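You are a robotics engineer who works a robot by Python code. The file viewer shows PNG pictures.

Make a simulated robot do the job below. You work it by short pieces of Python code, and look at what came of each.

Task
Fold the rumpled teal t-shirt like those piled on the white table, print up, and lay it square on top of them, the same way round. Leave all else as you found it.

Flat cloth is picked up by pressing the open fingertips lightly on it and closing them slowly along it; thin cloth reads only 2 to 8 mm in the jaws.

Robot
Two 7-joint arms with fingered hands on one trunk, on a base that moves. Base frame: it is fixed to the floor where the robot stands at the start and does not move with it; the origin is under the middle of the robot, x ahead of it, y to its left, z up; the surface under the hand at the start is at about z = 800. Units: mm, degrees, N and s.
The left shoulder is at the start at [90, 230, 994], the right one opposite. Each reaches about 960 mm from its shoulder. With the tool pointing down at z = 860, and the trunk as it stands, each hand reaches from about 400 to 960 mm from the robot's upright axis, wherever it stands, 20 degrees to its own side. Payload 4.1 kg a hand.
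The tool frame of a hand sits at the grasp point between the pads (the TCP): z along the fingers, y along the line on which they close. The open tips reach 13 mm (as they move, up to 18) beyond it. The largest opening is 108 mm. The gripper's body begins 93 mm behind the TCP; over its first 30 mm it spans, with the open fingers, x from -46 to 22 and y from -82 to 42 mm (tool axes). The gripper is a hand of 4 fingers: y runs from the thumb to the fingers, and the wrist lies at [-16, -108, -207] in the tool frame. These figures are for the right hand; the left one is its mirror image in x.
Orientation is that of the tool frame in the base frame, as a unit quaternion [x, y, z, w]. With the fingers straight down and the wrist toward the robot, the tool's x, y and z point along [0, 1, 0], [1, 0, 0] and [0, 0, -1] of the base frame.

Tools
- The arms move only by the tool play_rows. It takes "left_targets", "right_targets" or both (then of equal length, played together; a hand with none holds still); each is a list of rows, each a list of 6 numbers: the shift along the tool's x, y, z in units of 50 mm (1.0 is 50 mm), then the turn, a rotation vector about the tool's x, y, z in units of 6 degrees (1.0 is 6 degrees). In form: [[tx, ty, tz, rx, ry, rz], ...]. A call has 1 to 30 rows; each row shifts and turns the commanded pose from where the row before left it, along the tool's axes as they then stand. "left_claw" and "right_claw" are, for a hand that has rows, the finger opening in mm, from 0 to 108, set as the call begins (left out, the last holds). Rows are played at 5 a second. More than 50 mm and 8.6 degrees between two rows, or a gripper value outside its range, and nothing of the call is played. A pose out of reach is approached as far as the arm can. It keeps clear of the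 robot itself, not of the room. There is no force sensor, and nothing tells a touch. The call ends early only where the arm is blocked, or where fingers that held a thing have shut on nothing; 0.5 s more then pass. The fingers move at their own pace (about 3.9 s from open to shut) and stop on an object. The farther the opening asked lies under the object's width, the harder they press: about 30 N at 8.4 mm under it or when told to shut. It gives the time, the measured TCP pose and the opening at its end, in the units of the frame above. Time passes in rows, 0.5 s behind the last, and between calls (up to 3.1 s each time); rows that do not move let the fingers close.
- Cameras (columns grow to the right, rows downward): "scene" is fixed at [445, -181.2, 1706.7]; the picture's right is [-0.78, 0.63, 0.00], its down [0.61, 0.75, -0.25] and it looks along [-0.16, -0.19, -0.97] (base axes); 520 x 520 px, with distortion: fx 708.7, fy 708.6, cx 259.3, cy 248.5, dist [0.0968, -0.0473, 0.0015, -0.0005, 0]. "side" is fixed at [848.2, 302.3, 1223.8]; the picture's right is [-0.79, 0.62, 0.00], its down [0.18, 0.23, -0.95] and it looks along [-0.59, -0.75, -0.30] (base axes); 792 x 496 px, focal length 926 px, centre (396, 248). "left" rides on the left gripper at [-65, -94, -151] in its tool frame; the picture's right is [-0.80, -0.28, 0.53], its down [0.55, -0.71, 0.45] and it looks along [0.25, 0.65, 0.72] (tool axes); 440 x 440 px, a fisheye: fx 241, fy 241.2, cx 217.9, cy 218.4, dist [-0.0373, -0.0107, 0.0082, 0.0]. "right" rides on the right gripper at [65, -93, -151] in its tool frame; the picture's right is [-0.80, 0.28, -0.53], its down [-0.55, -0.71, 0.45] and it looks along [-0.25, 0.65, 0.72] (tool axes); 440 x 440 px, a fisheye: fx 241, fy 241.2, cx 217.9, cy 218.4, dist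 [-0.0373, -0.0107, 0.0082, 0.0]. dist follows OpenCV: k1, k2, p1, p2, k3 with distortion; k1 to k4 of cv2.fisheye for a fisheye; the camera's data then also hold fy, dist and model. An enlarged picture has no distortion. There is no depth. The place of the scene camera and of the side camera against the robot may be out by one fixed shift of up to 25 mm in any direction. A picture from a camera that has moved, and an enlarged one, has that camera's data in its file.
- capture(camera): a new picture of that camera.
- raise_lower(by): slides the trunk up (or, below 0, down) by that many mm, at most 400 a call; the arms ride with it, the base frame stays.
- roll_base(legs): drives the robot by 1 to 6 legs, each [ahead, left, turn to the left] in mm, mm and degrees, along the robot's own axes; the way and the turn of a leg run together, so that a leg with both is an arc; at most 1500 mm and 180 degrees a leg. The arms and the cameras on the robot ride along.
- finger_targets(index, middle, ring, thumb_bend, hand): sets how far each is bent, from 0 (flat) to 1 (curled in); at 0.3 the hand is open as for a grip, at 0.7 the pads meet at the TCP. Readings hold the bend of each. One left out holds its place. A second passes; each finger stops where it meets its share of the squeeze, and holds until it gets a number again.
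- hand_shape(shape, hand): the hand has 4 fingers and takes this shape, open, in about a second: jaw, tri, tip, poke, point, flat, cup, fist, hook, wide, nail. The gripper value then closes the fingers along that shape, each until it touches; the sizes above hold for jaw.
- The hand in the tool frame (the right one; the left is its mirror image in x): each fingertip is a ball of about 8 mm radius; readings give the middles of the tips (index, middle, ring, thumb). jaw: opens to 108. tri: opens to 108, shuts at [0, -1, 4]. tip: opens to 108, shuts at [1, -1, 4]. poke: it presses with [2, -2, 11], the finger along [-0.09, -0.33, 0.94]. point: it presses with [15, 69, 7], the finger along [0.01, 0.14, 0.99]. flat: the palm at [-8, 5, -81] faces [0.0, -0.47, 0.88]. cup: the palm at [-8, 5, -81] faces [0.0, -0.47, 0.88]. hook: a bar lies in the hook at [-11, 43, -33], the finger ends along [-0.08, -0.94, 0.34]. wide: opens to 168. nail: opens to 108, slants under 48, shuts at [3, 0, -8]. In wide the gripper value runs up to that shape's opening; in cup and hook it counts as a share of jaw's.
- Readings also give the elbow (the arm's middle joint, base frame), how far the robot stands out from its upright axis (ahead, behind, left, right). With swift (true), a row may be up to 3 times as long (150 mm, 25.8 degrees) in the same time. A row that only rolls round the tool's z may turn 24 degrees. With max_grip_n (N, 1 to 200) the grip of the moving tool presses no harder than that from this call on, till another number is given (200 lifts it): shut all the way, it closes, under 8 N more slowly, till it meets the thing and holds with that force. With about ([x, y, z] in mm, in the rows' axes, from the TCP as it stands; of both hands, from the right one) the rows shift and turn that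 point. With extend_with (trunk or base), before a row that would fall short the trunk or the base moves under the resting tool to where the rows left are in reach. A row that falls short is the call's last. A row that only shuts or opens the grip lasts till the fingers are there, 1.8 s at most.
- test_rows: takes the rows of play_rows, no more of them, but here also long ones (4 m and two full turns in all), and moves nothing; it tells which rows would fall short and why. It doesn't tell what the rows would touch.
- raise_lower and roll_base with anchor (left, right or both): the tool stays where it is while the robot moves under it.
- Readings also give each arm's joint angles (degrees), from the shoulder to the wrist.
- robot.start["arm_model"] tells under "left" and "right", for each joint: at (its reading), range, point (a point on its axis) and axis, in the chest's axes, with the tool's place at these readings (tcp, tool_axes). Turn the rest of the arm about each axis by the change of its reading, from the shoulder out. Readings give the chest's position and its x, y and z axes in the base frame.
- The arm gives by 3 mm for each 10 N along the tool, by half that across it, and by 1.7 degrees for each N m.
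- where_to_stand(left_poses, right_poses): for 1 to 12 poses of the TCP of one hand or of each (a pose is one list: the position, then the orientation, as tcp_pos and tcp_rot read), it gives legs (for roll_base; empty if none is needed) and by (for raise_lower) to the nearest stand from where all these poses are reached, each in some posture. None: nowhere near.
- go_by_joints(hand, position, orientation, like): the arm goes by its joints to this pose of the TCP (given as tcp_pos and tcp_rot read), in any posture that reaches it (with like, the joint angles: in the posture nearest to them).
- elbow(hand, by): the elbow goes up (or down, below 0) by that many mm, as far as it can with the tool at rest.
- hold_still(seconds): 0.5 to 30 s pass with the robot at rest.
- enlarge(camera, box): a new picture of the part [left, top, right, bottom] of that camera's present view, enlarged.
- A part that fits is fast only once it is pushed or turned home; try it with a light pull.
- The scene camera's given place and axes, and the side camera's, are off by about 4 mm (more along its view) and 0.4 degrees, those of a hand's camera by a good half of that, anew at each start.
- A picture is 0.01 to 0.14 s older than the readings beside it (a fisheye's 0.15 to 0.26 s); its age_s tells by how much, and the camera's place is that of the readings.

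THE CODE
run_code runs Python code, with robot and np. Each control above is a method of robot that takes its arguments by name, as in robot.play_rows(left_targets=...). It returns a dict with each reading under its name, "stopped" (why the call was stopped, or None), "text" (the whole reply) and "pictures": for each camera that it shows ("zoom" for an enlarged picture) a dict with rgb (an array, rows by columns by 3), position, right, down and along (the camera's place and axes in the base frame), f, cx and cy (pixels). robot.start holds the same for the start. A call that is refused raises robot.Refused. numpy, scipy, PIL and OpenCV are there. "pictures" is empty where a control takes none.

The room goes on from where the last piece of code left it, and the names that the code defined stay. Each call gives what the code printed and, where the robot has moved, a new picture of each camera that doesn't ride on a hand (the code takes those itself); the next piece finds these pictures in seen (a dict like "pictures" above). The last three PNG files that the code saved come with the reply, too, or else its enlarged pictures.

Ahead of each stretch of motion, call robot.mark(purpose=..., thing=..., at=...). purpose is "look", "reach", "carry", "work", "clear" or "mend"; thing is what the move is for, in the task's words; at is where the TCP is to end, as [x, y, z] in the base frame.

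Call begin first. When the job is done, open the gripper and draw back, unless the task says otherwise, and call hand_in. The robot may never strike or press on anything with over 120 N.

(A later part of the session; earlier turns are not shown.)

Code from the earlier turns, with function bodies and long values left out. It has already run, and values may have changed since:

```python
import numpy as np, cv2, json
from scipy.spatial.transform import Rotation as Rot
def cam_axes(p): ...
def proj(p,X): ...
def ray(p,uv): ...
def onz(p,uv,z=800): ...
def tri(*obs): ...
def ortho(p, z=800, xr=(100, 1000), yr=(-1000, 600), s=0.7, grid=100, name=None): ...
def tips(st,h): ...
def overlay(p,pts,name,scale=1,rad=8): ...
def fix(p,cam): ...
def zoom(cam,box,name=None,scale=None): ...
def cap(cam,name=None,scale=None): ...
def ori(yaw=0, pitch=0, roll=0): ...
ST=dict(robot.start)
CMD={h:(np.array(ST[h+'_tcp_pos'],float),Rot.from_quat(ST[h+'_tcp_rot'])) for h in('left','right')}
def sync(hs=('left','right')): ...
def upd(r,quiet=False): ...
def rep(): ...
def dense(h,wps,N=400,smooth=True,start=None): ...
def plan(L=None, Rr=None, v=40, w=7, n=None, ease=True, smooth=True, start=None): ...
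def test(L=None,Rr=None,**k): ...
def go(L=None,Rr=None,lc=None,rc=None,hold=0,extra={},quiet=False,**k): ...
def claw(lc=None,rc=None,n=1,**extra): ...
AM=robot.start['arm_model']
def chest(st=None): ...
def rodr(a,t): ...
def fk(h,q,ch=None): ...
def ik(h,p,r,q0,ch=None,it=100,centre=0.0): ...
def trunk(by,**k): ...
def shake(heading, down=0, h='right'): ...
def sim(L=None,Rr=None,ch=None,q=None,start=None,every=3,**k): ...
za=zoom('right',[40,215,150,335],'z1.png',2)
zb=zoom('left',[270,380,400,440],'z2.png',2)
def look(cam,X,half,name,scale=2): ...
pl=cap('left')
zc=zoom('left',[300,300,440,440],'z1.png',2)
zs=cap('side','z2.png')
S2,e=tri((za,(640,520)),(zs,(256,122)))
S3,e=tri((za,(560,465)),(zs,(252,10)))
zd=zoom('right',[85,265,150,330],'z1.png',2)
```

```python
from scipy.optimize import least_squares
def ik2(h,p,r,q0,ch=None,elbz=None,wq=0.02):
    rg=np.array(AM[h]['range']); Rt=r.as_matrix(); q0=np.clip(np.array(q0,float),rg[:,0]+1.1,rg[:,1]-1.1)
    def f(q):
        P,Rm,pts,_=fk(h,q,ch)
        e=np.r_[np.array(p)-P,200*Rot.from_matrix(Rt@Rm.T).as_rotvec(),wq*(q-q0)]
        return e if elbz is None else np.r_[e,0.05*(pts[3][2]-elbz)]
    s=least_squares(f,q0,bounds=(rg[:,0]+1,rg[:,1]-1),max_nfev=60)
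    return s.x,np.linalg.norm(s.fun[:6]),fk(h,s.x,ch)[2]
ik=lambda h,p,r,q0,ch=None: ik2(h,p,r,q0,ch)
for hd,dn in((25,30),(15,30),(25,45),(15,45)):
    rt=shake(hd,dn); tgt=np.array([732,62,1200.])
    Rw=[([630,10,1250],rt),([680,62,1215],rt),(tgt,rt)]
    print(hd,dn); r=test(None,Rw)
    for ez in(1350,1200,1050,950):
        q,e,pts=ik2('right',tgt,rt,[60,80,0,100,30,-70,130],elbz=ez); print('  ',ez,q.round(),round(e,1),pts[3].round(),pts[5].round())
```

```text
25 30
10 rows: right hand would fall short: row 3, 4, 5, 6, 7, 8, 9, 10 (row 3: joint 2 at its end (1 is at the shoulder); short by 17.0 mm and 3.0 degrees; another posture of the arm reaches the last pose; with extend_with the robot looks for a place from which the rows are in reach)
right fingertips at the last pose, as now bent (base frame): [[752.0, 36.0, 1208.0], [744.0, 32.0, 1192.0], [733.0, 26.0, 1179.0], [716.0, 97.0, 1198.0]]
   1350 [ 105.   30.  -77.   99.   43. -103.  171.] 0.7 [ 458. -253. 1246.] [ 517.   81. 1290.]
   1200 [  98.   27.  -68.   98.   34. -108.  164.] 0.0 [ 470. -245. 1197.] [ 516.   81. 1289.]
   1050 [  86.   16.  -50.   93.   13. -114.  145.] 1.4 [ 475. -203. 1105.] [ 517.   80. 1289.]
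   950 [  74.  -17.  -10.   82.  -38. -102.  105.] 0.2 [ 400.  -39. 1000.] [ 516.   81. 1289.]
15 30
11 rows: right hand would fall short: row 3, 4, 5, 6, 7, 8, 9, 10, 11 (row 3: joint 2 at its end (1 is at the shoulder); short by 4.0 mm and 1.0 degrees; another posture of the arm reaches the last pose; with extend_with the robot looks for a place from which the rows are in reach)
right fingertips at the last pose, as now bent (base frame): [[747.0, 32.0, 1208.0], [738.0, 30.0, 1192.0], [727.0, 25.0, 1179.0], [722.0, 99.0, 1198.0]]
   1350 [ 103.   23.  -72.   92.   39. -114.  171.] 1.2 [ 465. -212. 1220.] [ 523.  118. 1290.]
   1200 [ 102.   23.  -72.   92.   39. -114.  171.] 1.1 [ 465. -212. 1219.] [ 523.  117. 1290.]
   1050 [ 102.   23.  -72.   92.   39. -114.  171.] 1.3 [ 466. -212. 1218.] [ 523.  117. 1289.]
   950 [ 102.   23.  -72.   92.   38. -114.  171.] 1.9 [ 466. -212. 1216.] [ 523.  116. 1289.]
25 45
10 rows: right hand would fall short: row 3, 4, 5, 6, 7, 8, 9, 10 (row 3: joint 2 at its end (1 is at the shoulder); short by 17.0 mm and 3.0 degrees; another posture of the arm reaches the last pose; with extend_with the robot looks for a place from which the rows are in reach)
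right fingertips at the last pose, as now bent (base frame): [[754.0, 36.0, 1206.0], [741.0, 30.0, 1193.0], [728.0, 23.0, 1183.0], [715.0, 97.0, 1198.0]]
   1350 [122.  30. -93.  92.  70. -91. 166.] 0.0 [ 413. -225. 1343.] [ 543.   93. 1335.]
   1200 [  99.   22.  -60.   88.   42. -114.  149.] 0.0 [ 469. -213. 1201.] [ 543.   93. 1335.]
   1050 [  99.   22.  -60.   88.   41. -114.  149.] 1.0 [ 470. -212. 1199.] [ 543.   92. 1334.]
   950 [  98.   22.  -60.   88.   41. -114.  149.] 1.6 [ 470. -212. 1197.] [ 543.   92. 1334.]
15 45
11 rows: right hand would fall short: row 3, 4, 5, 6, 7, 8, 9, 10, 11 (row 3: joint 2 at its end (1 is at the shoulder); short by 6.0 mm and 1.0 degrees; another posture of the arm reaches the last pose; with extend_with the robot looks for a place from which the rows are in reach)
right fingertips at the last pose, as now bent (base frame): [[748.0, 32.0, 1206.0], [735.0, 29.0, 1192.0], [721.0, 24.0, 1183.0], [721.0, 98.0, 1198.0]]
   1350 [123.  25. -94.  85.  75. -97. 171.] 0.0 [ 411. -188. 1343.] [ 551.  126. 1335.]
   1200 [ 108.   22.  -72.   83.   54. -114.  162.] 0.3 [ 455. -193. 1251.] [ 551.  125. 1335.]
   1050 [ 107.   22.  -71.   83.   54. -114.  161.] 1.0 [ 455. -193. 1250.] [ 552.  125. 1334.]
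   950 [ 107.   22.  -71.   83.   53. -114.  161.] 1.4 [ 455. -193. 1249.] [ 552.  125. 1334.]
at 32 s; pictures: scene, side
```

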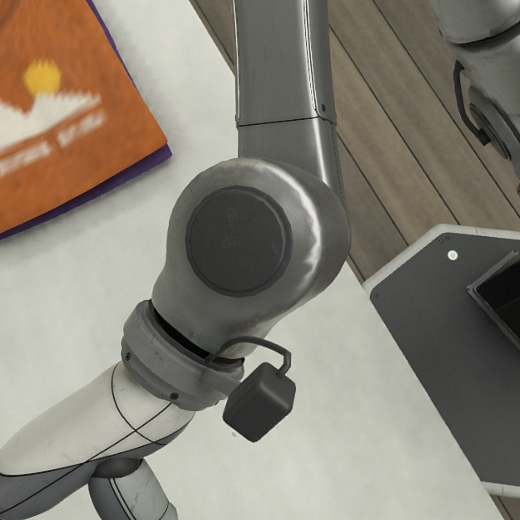

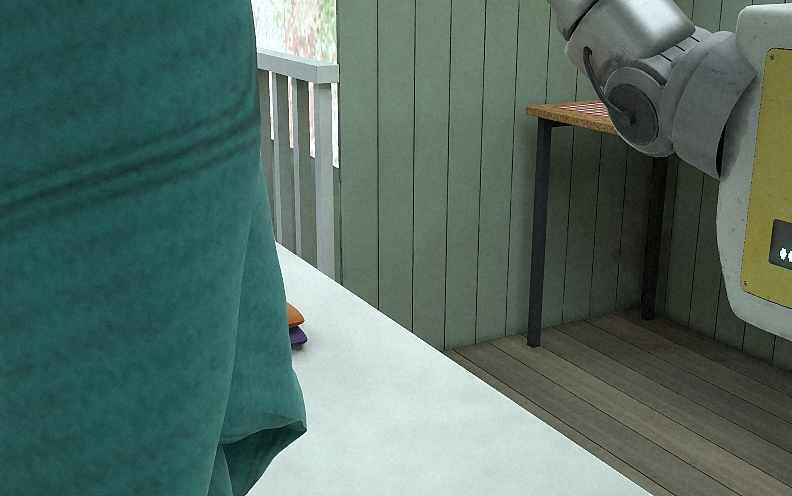

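```python
for z in(1165,1172,1179): print('seam far end',z,onz(zs,(0,205),z),onz(zs,(130,165),z))
def alt(heading,down): return shake(heading,down,'left')
qn=np.array(ST['right_joint angles'])
for hd,dn in((-5,10),(-5,25),(5,25)):
    rt=alt(hd,dn); tgt=np.array([732,62,1200.]); pre=tgt-rt.apply([0,0,100])
    for ez in(1250,1150,1050):
        q,e,pts=ik2('right',tgt,rt,[95,40,-65,100,100,-40,0],elbz=ez); print(hd,dn,ez,q.round(),round(e,1),pts[3].round(),pts[5].round())
        q,e,pts=ik2('right',pre,rt,q,elbz=ez); print('     pre',q.round(),round(e,1),pts[3].round(),pts[5].round())
```

```text
seam far end 1165 [ 790.9   62.6 1165. ] [ 742.7   35.4 1165. ]
seam far end 1172 [ 798.    90.9 1172. ] [ 755.1   66.8 1172. ]
seam far end 1179 [ 805.2  119.3 1179. ] [ 767.6   98.1 1179. ]
-5 10 1250 [102.  46. -87. 108.  16. -47.  15.] 0.0 [ 436. -357. 1248.] [ 522.  -28. 1252.]
     pre [102.  46. -79. 124.  20. -64.  13.] 0.0 [ 434. -359. 1251.] [ 424.  -20. 1269.]
-5 10 1150 [ 87.  39. -65. 108.  20. -56.  -7.] 0.0 [ 459. -346. 1150.] [ 522.  -28. 1252.]
     pre [ 87.  37. -60. 124.  21. -74.  -6.] 0.0 [ 462. -336. 1150.] [ 424.  -20. 1269.]
-5 10 1050 [ 74.  27. -46. 108.  19. -66. -28.] 0.0 [ 465. -298. 1053.] [ 522.  -28. 1252.]
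     pre [ 75.  23. -44. 123.  17. -83. -25.] 0.0 [ 468. -276. 1050.] [ 424.  -20. 1269.]
-5 25 1250 [102.  45. -77. 106.  42. -49.   1.] 0.0 [ 437. -351. 1249.] [ 542.  -30. 1302.]
     pre [101.  45. -65. 118.  46. -65.   2.] 0.0 [ 436. -351. 1251.] [ 452.  -22. 1344.]
-5 25 1150 [ 87.  36. -55. 105.  40. -63. -15.] 0.0 [ 464. -327. 1152.] [ 542.  -30. 1302.]
     pre [ 87.  32. -45. 117.  41. -82. -13.] 0.0 [ 469. -303. 1151.] [ 452.  -22. 1344.]
-5 25 1050 [ 76.  20. -34. 103.  32. -78. -34.] 0.0 [ 470. -255. 1056.] [ 542.  -30. 1302.]
     pre [ 77.  11. -25. 114.  28. -98. -34.] 0.0 [ 468. -195. 1051.] [ 452.  -22. 1344.]
5 25 1250 [101.  48. -78. 105.  49. -37.  -9.] 0.0 [ 429. -373. 1249.] [ 561.  -62. 1302.]
     pre [100.  52. -65. 120.  52. -52.  -7.] 0.0 [ 418. -395. 1251.] [ 471.  -69. 1344.]
5 25 1150 [ 86.  39. -53. 105.  50. -54. -26.] 0.0 [ 457. -351. 1152.] [ 561.  -62. 1302.]
     pre [ 85.  39. -43. 119.  51. -70. -21.] 0.0 [ 457. -352. 1151.] [ 471.  -69. 1344.]
5 25 1050 [ 75.  23. -31. 104.  44. -72. -42.] 0.0 [ 468. -280. 1056.] [ 561.  -62. 1302.]
     pre [ 75.  18. -23. 117.  42. -91. -38.] 0.0 [ 470. -245. 1051.] [ 471.  -69. 1344.]
at 32 s; pictures: none, as the robot has not moved
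```

```python
rt=alt(0,18); tgt=np.array([733,63,1203.])
for pre in(np.array([590,30,1240.]),np.array([590,-60,1220.])):
    qg,e,pts=ik2('right',pre,rt,[95,40,-65,100,40,-50,0],elbz=1200); print(qg,e)
    for t in np.linspace(0,1,11):
        P,Rm,pts,axs=fk('right',qn+(qg-qn)*t); print(round(t,1),P.round(),'wrist',pts[5].round(),'elb',pts[3].round())
```

```text
[ 90.9  49.  -55.4 132.2  39.5 -69.7  -3.3] 0.004584347439889757
0.0 [ 584. -146. 1280.] wrist [ 388. -237. 1369.] elb [ 159. -493. 1377.]
0.1 [ 580. -232. 1310.] wrist [ 369. -300. 1384.] elb [ 119. -532. 1347.]
0.2 [ 573. -302. 1317.] wrist [ 355. -354. 1383.] elb [  98. -567. 1302.]
0.3 [ 573. -349. 1304.] wrist [ 352. -393. 1368.] elb [  99. -593. 1250.]
0.4 [ 582. -367. 1280.] wrist [ 362. -411. 1346.] elb [ 122. -608. 1200.]
0.5 [ 599. -353. 1254.] wrist [ 383. -406. 1325.] elb [ 165. -610. 1157.]
0.6 [ 620. -309. 1234.] wrist [ 409. -375. 1312.] elb [ 222. -596. 1129.]
0.7 [ 635. -240. 1224.] wrist [ 431. -320. 1307.] elb [ 285. -567. 1120.]
0.8 [ 637. -156. 1225.] wrist [ 440. -247. 1311.] elb [ 346. -522. 1130.]
0.9 [ 623.  -63. 1232.] wrist [ 429. -164. 1318.] elb [ 397. -465. 1158.]
1.0 [ 590.   30. 1240.] wrist [ 398.  -78. 1319.] elb [ 432. -397. 1201.]
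[ 85.5  66.2 -56.1 139.   41.3 -57.5  -4.1] 0.004328138142987643
0.0 [ 584. -146. 1280.] wrist [ 388. -237. 1369.] elb [ 159. -493. 1377.]
0.1 [ 578. -217. 1299.] wrist [ 370. -289. 1379.] elb [ 122. -525. 1355.]
0.2 [ 570. -275. 1303.] wrist [ 356. -335. 1378.] elb [ 100. -555. 1321.]
0.3 [ 566. -317. 1293.] wrist [ 349. -369. 1367.] elb [  93. -580. 1281.]
0.4 [ 568. -337. 1274.] wrist [ 352. -388. 1349.] elb [ 104. -598. 1239.]
0.5 [ 577. -334. 1252.] wrist [ 363. -390. 1330.] elb [ 131. -607. 1202.]
0.6 [ 590. -309. 1233.] wrist [ 380. -373. 1314.] elb [ 172. -606. 1174.]
0.7 [ 602. -264. 1220.] wrist [ 397. -339. 1304.] elb [ 220. -594. 1158.]
0.8 [ 608. -204. 1215.] wrist [ 408. -291. 1299.] elb [ 273. -571. 1157.]
0.9 [ 605. -134. 1216.] wrist [ 409. -232. 1299.] elb [ 322. -537. 1172.]
1.0 [ 590.  -60. 1220.] wrist [ 398. -168. 1299.] elb [ 364. -494. 1200.]
at 32 s; pictures: none, as the robot has not moved
```

```python
pre=np.array([600,40,1240.]); qg,e,pts=ik2('right',pre,rt,[95,40,-65,100,40,-50,0],elbz=1190)
robot.mark(purpose='reach',thing='other shoulder of the teal t-shirt',at=[733,63,1203])
try:
    r=robot.go_by_joints(hand='right',position=[float(x) for x in pre],orientation=[float(x) for x in rt.as_quat()],like=[float(x) for x in qg])
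    CMD['right']=(pre.copy(),rt); upd(r)
    pr=cap('right','right.png',2); zs=cap('side'); za=look('right',[711,62,1200],60,'z1.png')
except robot.Refused as e: print('refused',e)
```

```text
t 36.5 base [0.1, -0.6, -0.0] chest z 1103.4
  left [734.5, 10.5, 1541.1] err [-0.5  0.5  1.1] 0.2 open 0.0 q [125.6, 22.7, -65.3, 54.7, 23.6, -92.5, 65.1] elb [392.0, 168.0, 1363.0]
  right [599.9, 40.8, 1239.7] err [-0.1  0.8 -0.3] 0.2 open 55.3 q [105.6, 55.2, -74.4, 130.4, 36.6, -57.4, 10.0] elb [397.0, -406.0, 1283.0]
right [167.6 279.3]
at 37 s; pictures: scene, side, right.png, z1.png
```

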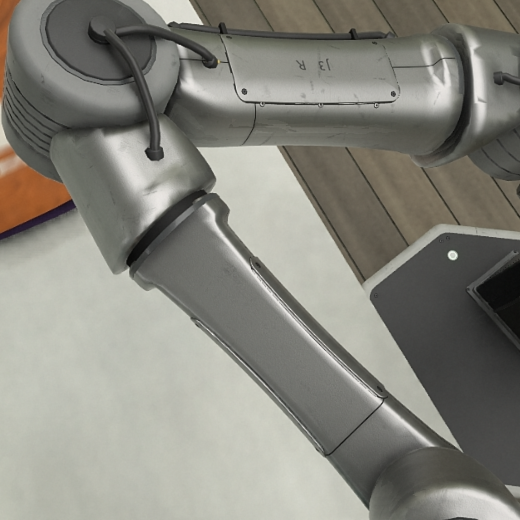

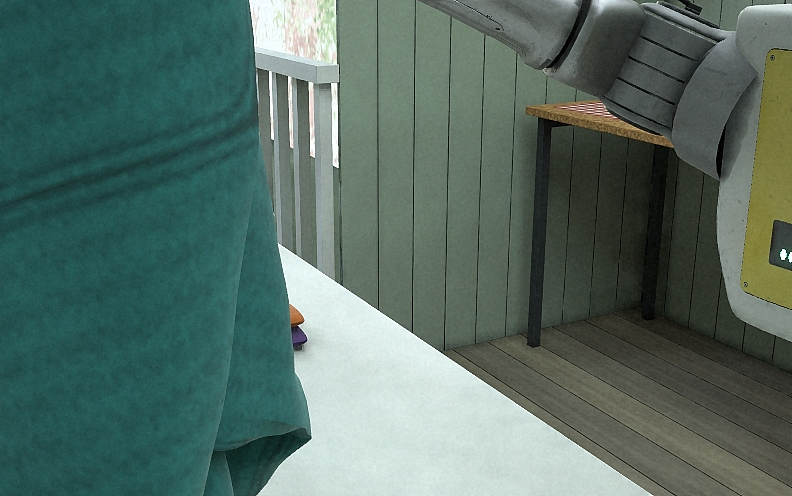

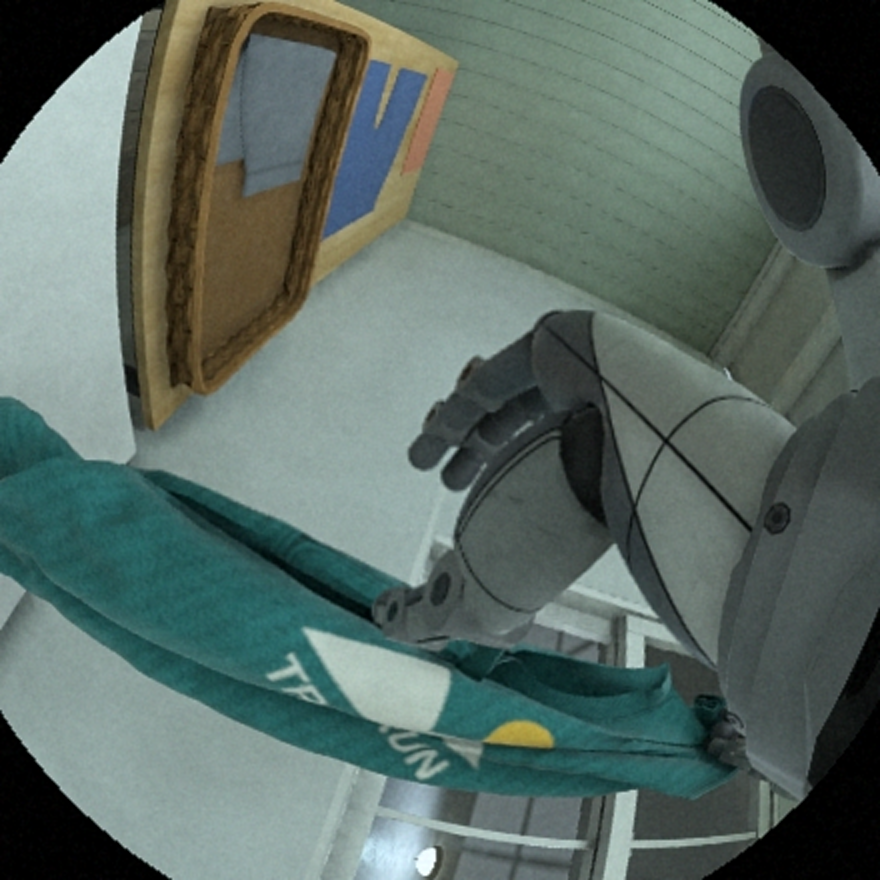

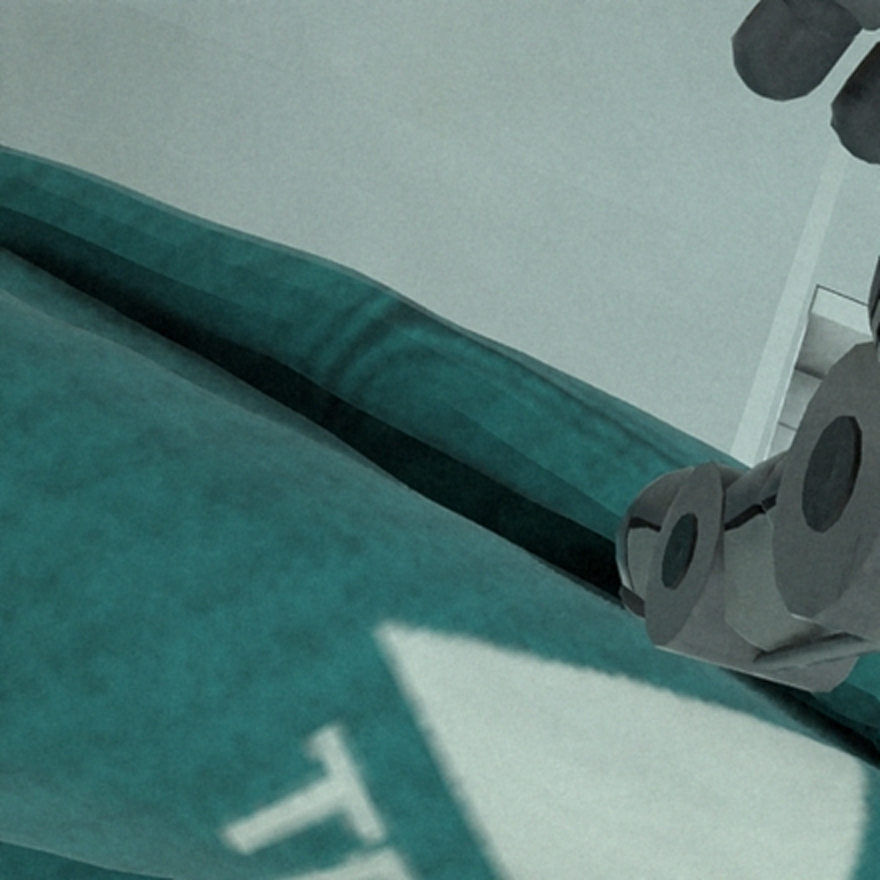

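```python
print('mount corner',tri((zd,(622,345)),(za,(375,622))))
print('seam edge',tri((zd,(425,505)),(za,(385,300)),(zs,(256,122))))
print('T',tri((zd,(710,287)),(za,(330,728))))
for uv in((500,345),(480,440),(450,470),(430,497)):
    d=ray(za,uv); o=za['position']; print(uv,[ (o+d*(x-o[0])/d[0]).round() for x in(670,690,710,730,750)])
for uv in((500,370),(470,400),(400,420),(300,420)):
    d=ray(zd,uv); o=zd['position']; print('old',uv,[ (o+d*(x-o[0])/d[0]).round() for x in(670,690,710,730,750)])
```

```text
mount corner (array([ 695.9,    8.4, 1199.3]), [1.0954801152851708, 1.0954801152849805])
seam edge (array([ 711. ,   64.8, 1176. ]), [1.6952338898725925, 4.336515386283307, 3.697049319105889])
T (array([ 696.3,   -7.8, 1200.2]), [0.7975731176064077, 0.7975731176066329])
(500, 345) [array([ 670.,   50., 1201.]), array([ 690.,   59., 1199.]), array([ 710.,   68., 1197.]), array([ 730.,   76., 1195.]), array([ 750.,   85., 1193.])]
(480, 440) [array([ 670.,   34., 1205.]), array([ 690.,   41., 1203.]), array([ 710.,   49., 1201.]), array([ 730.,   56., 1200.]), array([ 750.,   63., 1198.])]
(450, 470) [array([ 670.,   28., 1203.]), array([ 690.,   35., 1201.]), array([ 710.,   41., 1199.]), array([ 730.,   48., 1197.]), array([ 750.,   55., 1195.])]
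(430, 497) [array([ 670.,   23., 1202.]), array([ 690.,   29., 1200.]), array([ 710.,   36., 1198.]), array([ 730.,   42., 1196.]), array([ 750.,   48., 1194.])]
old (500, 370) [array([ 670.,    1., 1228.]), array([ 690.,   18., 1211.]), array([ 710.,   34., 1194.]), array([ 730.,   51., 1178.]), array([ 750.,   67., 1161.])]
old (470, 400) [array([ 670.,    7., 1226.]), array([ 690.,   24., 1209.]), array([ 710.,   41., 1192.]), array([ 730.,   58., 1175.]), array([ 750.,   75., 1158.])]
old (400, 420) [array([ 670.,   16., 1229.]), array([ 690.,   34., 1212.]), array([ 710.,   51., 1195.]), array([ 730.,   69., 1179.]), array([ 750.,   87., 1162.])]
old (300, 420) [array([ 670.,   24., 1237.]), array([ 690.,   42., 1221.]), array([ 710.,   61., 1205.]), array([ 730.,   79., 1189.]), array([ 750.,   98., 1173.])]
at 37 s; pictures: none, as the robot has not moved
```

```python
rt=alt(-8,18)
Rw=[([675,70,1217],rt),([734,70,1202],rt)]
r=test(None,Rw,v=22)
if 'every row' in r['text']:
    go(None,Rw,v=22,rc=38)
    print(tips(ST,'right'))
    za=zoom('right',[130,190,290,350],'z1.png',2)
```

```text
9 rows: every row is in reach
right fingertips at the last pose, as now bent (base frame): [[740.0, 104.0, 1192.0], [746.0, 104.0, 1210.0], [747.0, 104.0, 1228.0], [733.0, 34.0, 1204.0]]
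t 39.2 base [0.1, -0.6, -0.0] chest z 1103.1
  left [734.3, 10.8, 1541.3] err [-0.7  0.8  1.3] 0.2 open 0.0 q [125.7, 22.7, -65.3, 54.8, 23.6, -92.6, 65.1] elb [392.0, 168.0, 1363.0]
  right [734.2, 70.2, 1202.1] err [0.2 0.2 0.1] 0.3 open 37.4 q [101.8, 42.6, -79.3, 106.6, 30.7, -53.1, 6.8] elb [442.0, -338.0, 1244.0]
[[ 738.8   95.4 1192.7]
 [ 744.6   94.5 1210.1]
 [ 746.1   96.1 1227.5]
 [ 734.    42.7 1203.3]]
at 40 s; pictures: scene, side, z1.png
```

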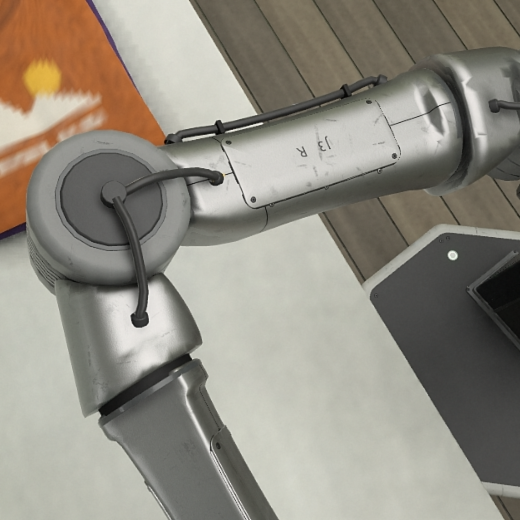

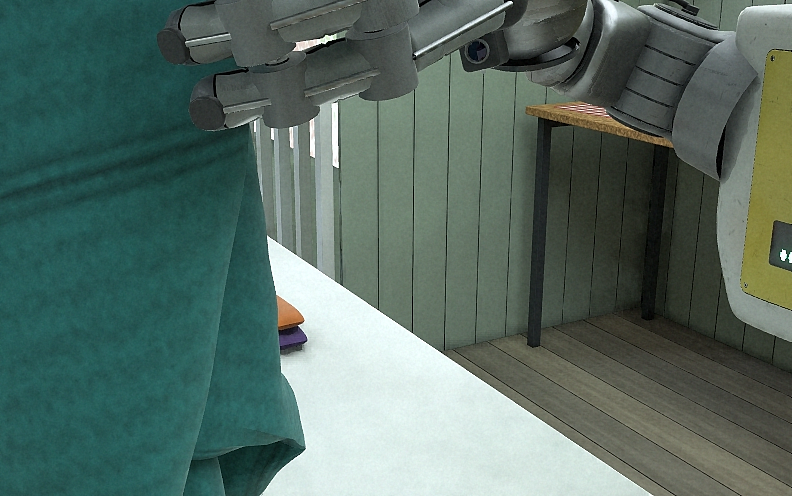

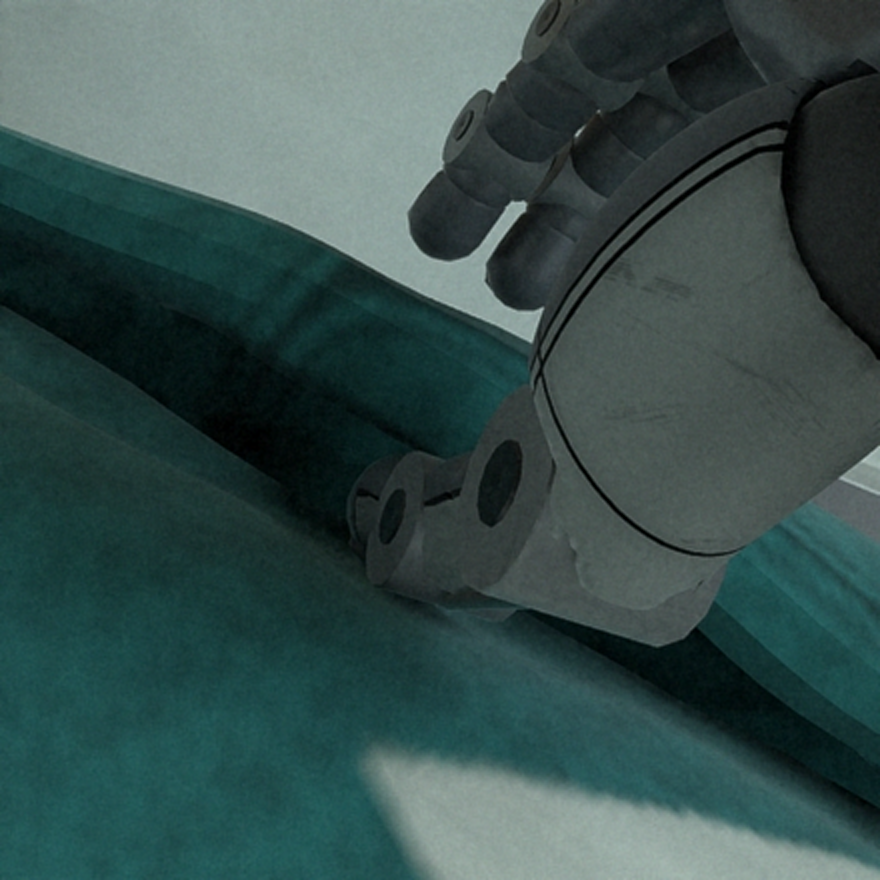

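```python
go(None,[([743,67,1200],rt)],rc=0,n=4,hold=5)
print(ST['right_fingertips'])
za=zoom('right',[130,190,290,350],'z1.png',2)
```

```text
t 42.4 base [0.1, -0.6, -0.0] chest z 1103.1
  left [734.4, 10.8, 1541.2] err [-0.6  0.8  1.2] 0.2 open 0.0 q [125.6, 22.7, -65.3, 54.8, 23.6, -92.6, 65.1] elb [392.0, 168.0, 1363.0]
  right [743.2, 67.6, 1200.4] err [0.2 0.6 0.4] 0.3 open 0.0 q [101.3, 42.5, -79.4, 105.2, 30.7, -51.9, 6.1] elb [443.0, -339.0, 1241.0]
[[8.9, 3.8, 4.0], [-10.4, 1.0, 4.6], [-26.6, 0.0, 0.4], [1.0, -9.9, 4.3]]
at 44 s; pictures: scene, side, z1.png
```

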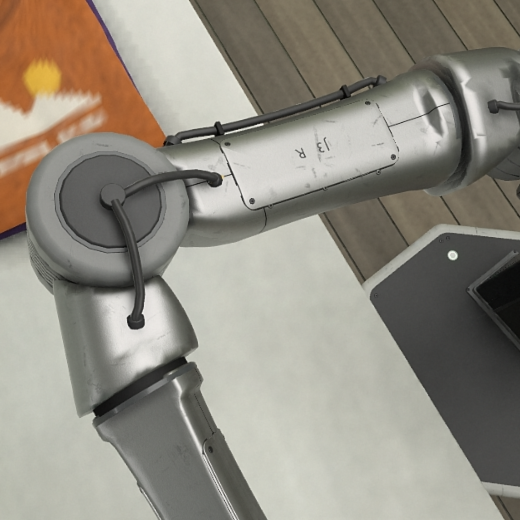

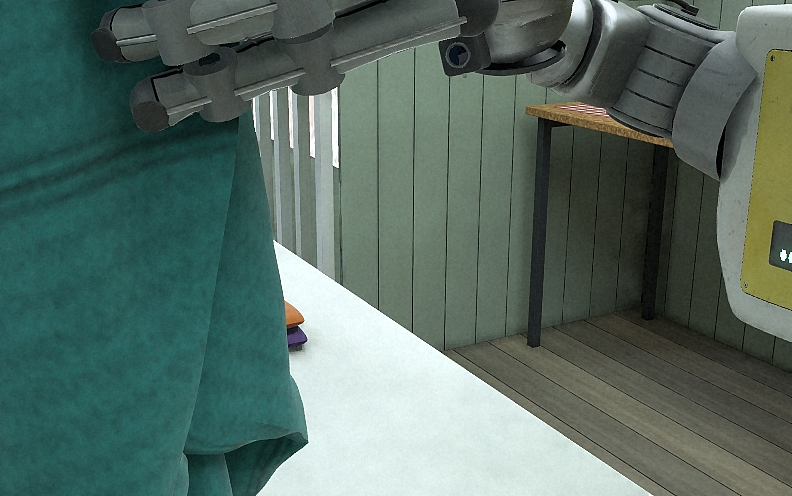

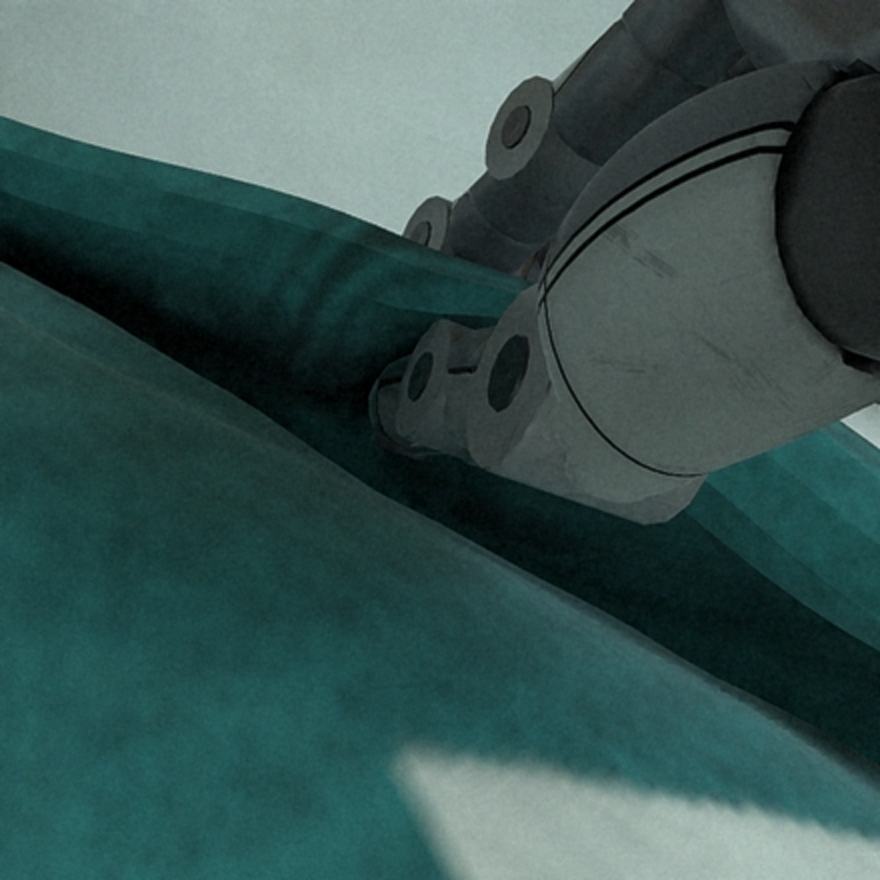

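```python
TA=-9.2
RT=Rot.from_euler('z',TA,degrees=True)
def W(u,v,z): return RT.apply([u,v,z])
def UV(p): return RT.inv().apply(p)
Lw=[([700,40,1530],ori(25,52)),([630,50,1500],ori(25,45)),(W(540,108,1465),ori(25,40))]
Rw=[([670,20,1235],alt(0,25)),([590,-130,1320],alt(8,40)),(W(540,-228,1465),alt(12,55))]
pl_=plan(Lw,Rw,v=30,w=5)
print(np.linalg.norm(pl_['left']['P']-pl_['right']['P'],axis=1))
sim(Lw,Rw,v=30,w=5); r=test(Lw,Rw,v=30,w=5)
```

```text
[338.2 324.8 310.5 297.1 284.4 273.3 264.6 258.9 256.3 256.6 258.9 263.1 269.1 276.7 285.7 295.9 307.2 319.5 330.6 336. ]
left 2 [ 710.7   34.4 1533.4] q [124.  27. -63.  64.  24. -98.  65.] e 0.0 elb [ 400.  201. 1360.] wr [ 495.  -48. 1572.]
left 5 [ 678.3   45.  1521.7] q [ 123.   30.  -59.   72.   27. -106.   65.] e 0.0 elb [ 402.  222. 1360.] wr [ 465.  -37. 1572.]
left 8 [ 646.1   49.4 1507.2] q [ 122.   31.  -56.   79.   29. -113.   66.] e 0.0 elb [ 403.  234. 1358.] wr [ 435.  -31. 1570.]
left 11 [ 616.1   49.1 1493.9] q [ 129.   38.  -67.   88.   46. -114.   77.] e 0.0 elb [ 369.  265. 1398.] wr [ 408.  -30. 1567.]
left 14 [ 587.7   41.6 1481.6] q [ 134.   41.  -73.   94.   56. -114.   85.] e 0.0 elb [ 341.  275. 1424.] wr [ 382.  -36. 1561.]
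left 17 [ 560.9   27.7 1469.7] q [ 139.   42.  -77.   97.   64. -114.   91.] e 0.0 elb [ 318.  273. 1443.] wr [ 357.  -49. 1556.]
left 19 [ 550.3   20.3 1465. ] q [ 141.   41.  -78.   98.   67. -114.   93.] e 0.0 elb [ 309.  269. 1450.] wr [ 348.  -56. 1554.]
right 2 [ 688.7   36.3 1223.7] q [104.  52. -77. 116.  42. -48.   3.] e 0.0 elb [ 413. -391. 1269.] wr [ 500.  -64. 1319.]
right 5 [ 641.3  -20.8 1259. ] q [110.  65. -75. 122.  66. -43.  -9.] e 0.0 elb [ 354. -450. 1306.] wr [ 474. -136. 1376.]
right 8 [ 607.3  -93.3 1297.8] q [113.  75. -68. 119.  99. -46. -32.] e 0.0 elb [ 298. -495. 1318.] wr [ 463. -217. 1434.]
right 11 [ 573.9 -160.9 1341.1] q [114.  81. -61. 110. 120. -59. -47.] e 0.0 elb [ 263. -518. 1319.] wr [ 450. -289. 1493.]
right 14 [ 540.8 -224.7 1389.2] q [117.  84. -57.  99. 132. -75. -54.] e 0.0 elb [ 242. -524. 1327.] wr [ 434. -353. 1553.]
right 17 [ 509.2 -286.4 1441.8] q [123.  82. -55.  83. 137. -93. -57.] e 0.0 elb [ 237. -514. 1346.] wr [ 421. -414. 1617.]
right 19 [ 496.6 -311.4 1465. ] q [ 126.   80.  -55.   74.  137. -101.  -58.] e 0.0 elb [ 239. -504. 1359.] wr [ 416. -439. 1644.]
20 rows: every row is in reach
left fingertips at the last pose, as now bent (base frame): [[563.0, 13.0, 1466.0], [540.0, 30.0, 1462.0], [537.0, 45.0, 1464.0], [548.0, 18.0, 1461.0]]
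right fingertips at the last pose, as now bent (base frame): [[492.0, -310.0, 1455.0], [507.0, -308.0, 1466.0], [519.0, -307.0, 1479.0], [500.0, -320.0, 1461.0]]
at 45 s; pictures: scene, side
```

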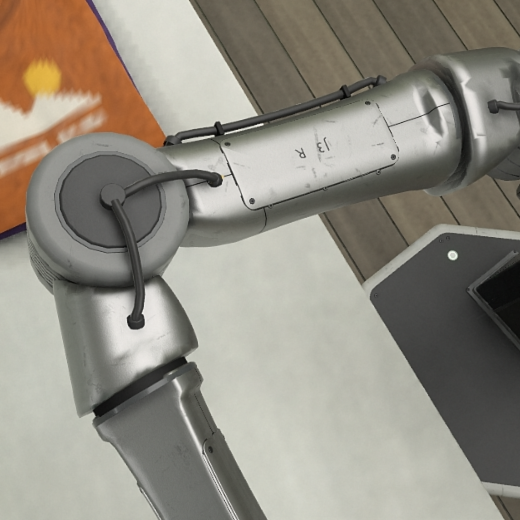

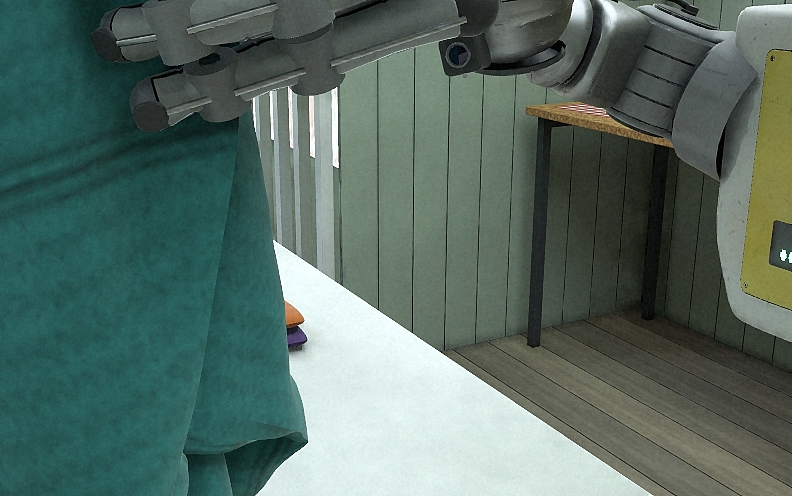

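```python
Lw=[([705,45,1500],ori(25,52)),([665,75,1430],ori(22,45)),(W(610,158,1370),ori(18,40))]
Rw=[([680,20,1215],alt(0,25)),([615,-120,1270],alt(6,40)),(W(610,-178,1370),alt(8,55))]
pl_=plan(Lw,Rw,v=26,w=5)
print(np.linalg.norm(pl_['left']['P']-pl_['right']['P'],axis=1))
sim(Lw,Rw,v=26,w=5,every=4); r=test(Lw,Rw,v=26,w=5)
if 'every row' in r['text']:
    robot.mark(purpose='work',thing='teal t-shirt, spread by its shoulders',at=[float(x) for x in W(610,-178,1370)])
    go(Lw,Rw,v=26,w=5); print(ST['left_fingertips'],ST['right_fingertips'])
    pl=cap('left','left.png',2); pr=cap('right','right.png',2)
```

```text
[336.7 320.2 302.6 287.1 273.6 262.9 255.6 252.1 252.1 254.7 258.7 264.7 272.7 282.5 293.8 306.1 319.2 330.6 336. ]
left 3 [ 705.    45.  1499.9] q [ 120.   30.  -61.   73.   24. -103.   67.] e 0.0 elb [ 414.  228. 1343.] wr [ 490.  -37. 1542.]
left 7 [ 679.4   68.8 1455.8] q [ 114.   35.  -57.   87.   26. -111.   69.] e 0.0 elb [ 425.  271. 1319.] wr [ 465.   -5. 1515.]
left 11 [ 657.7   74.7 1417.9] q [ 113.   40.  -58.   98.   34. -114.   75.] e 0.0 elb [ 422.  302. 1317.] wr [ 445.    9. 1491.]
left 15 [ 637.7   68.3 1385.6] q [ 115.   44.  -62.  106.   42. -114.   84.] e 0.0 elb [ 410.  323. 1328.] wr [ 426.   12. 1469.]
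left 18 [ 627.4   58.4 1370. ] q [ 115.   44.  -64.  109.   46. -114.   87.] e 0.0 elb [ 406.  325. 1333.] wr [ 417.    7. 1459.]
right 3 [ 679.9   19.9 1215. ] q [103.  56. -77. 118.  46. -45.   1.] e 0.0 elb [ 401. -413. 1269.] wr [ 499.  -88. 1317.]
right 7 [ 635.8  -62.1 1244.8] q [110.  71. -76. 123.  78. -40. -18.] e 0.0 elb [ 327. -480. 1305.] wr [ 480. -180. 1374.]
right 11 [ 605.7 -147.9 1284.6] q [111.  80. -67. 115. 113. -51. -43.] e 0.0 elb [ 275. -517. 1309.] wr [ 477. -271. 1437.]
right 15 [ 582.6 -228.7 1336.1] q [114.  83. -62. 100. 129. -70. -55.] e 0.0 elb [ 254. -526. 1316.] wr [ 478. -351. 1506.]
right 18 [ 573.7 -273.2 1370. ] q [116.  82. -60.  88. 134. -83. -59.] e 0.0 elb [ 255. -518. 1326.] wr [ 484. -395. 1549.]
19 rows: every row is in reach
left fingertips at the last pose, as now bent (base frame): [[640.0, 49.0, 1371.0], [619.0, 69.0, 1367.0], [617.0, 84.0, 1369.0], [625.0, 56.0, 1366.0]]
right fingertips at the last pose, as now bent (base frame): [[569.0, -271.0, 1361.0], [584.0, -271.0, 1372.0], [596.0, -270.0, 1385.0], [576.0, -282.0, 1366.0]]
t 49.5 base [0.1, -0.6, -0.0] chest z 1103.5
  left [626.0, 57.7, 1371.3] err [-1.4 -0.7  1.3] 0.4 open 0.0 q [114.6, 44.2, -62.6, 109.3, 45.0, -114.9, 86.7] elb [405.0, 325.0, 1331.0]
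  right [572.9, -273.0, 1369.8] err [-0.8  0.2 -0.2] 0.4 open 0.0 q [119.3, 82.2, -64.3, 88.4, 135.5, -81.4, -59.3] elb [246.0, -519.0, 1333.0]
[[-13.0, 8.6, 6.7], [11.6, -5.4, -0.2], [26.7, -2.0, 0.6], [-1.9, -4.3, 2.0]] [[10.1, 2.9, 4.3], [-10.4, 1.0, 4.6], [-28.2, 3.5, 1.8], [0.5, -9.3, 3.5]]
at 52 s; pictures: scene, side, left.png, right.png
```

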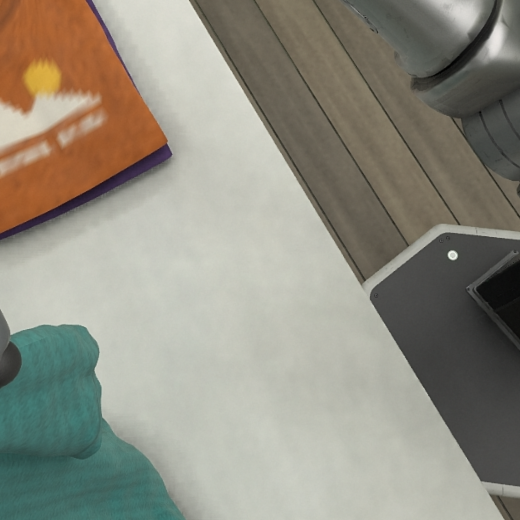

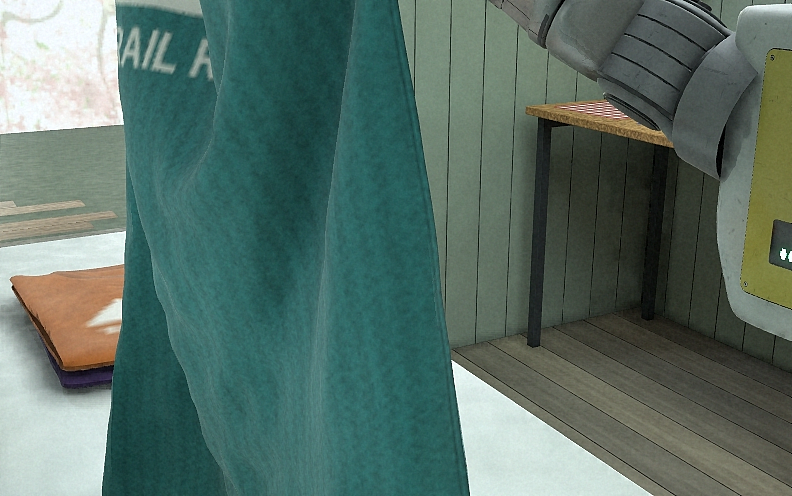

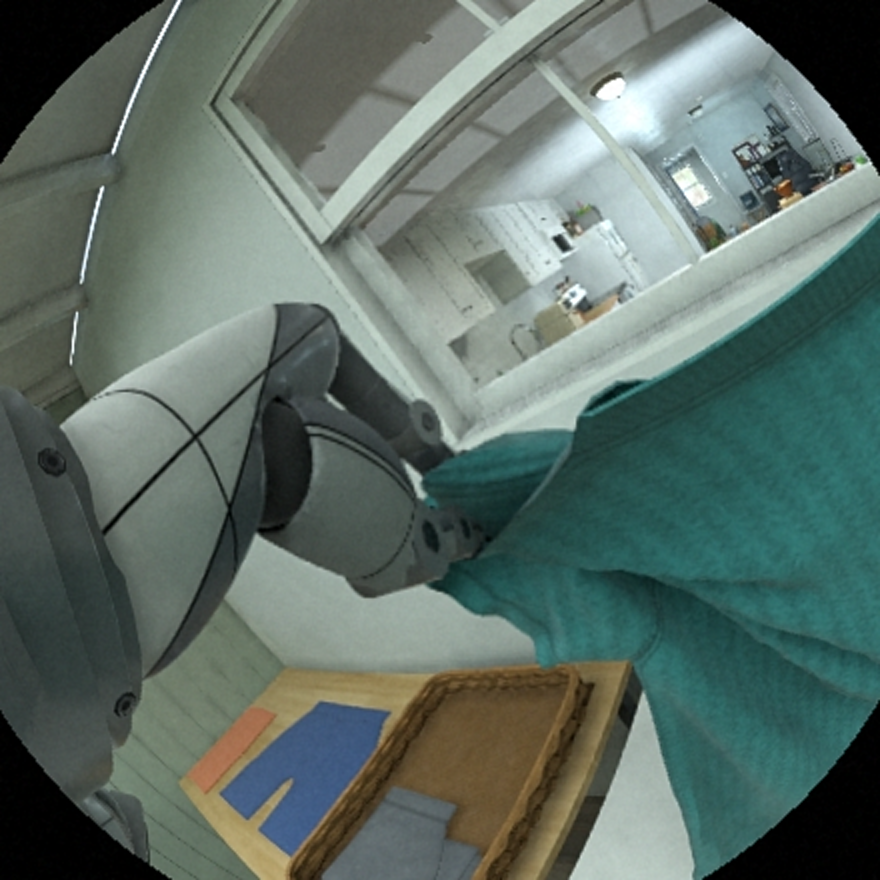

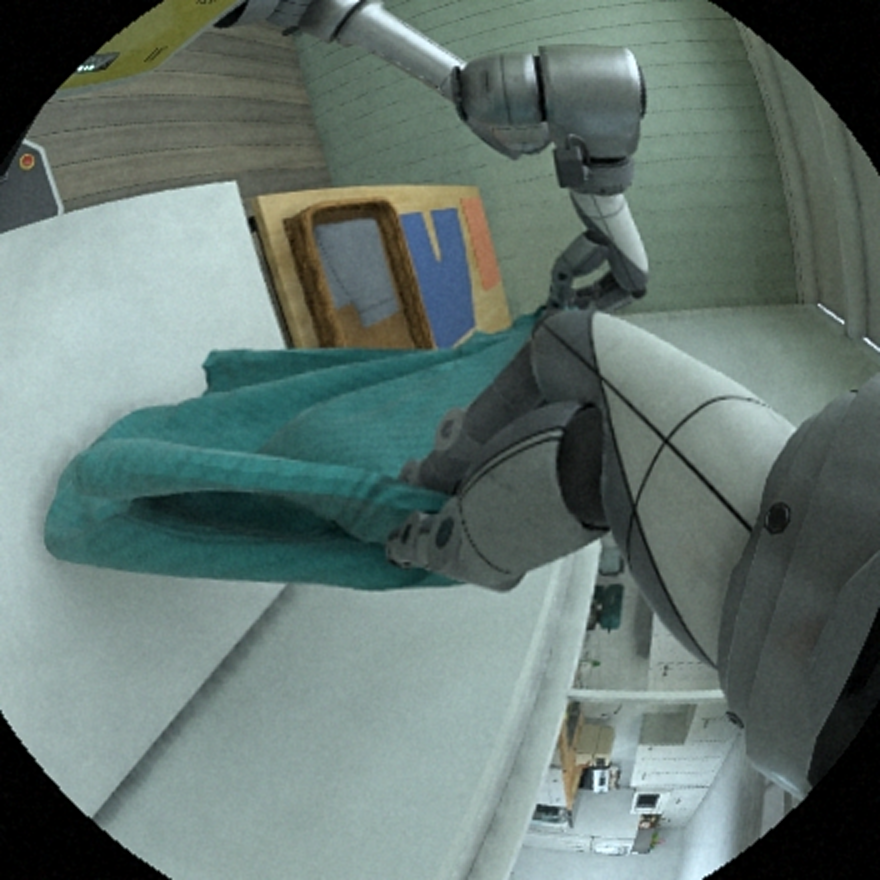

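```python
robot.mark(purpose='work',thing='teal t-shirt, hung free by its shoulders',at=[573,-273,1500])
trunk(130)
za=zoom('right',[0,140,280,320],'z1.png',2); zb=zoom('left',[190,100,440,440],'z2.png',2)
```

```text
t 53.7 base [0.1, -0.6, -0.0] chest z 1233.4
  left [627.4, 57.3, 1500.2] err [0. 0. 0.] 0.0 open 0.0 q [114.5, 44.2, -62.6, 109.3, 45.0, -114.9, 86.7] elb [406.0, 325.0, 1460.0]
  right [573.7, -273.4, 1499.4] err [0. 0. 0.] 0.0 open 0.0 q [119.3, 82.1, -64.3, 88.3, 135.4, -81.6, -59.2] elb [246.0, -519.0, 1463.0]
at 55 s; pictures: scene, side, z1.png, z2.png
```

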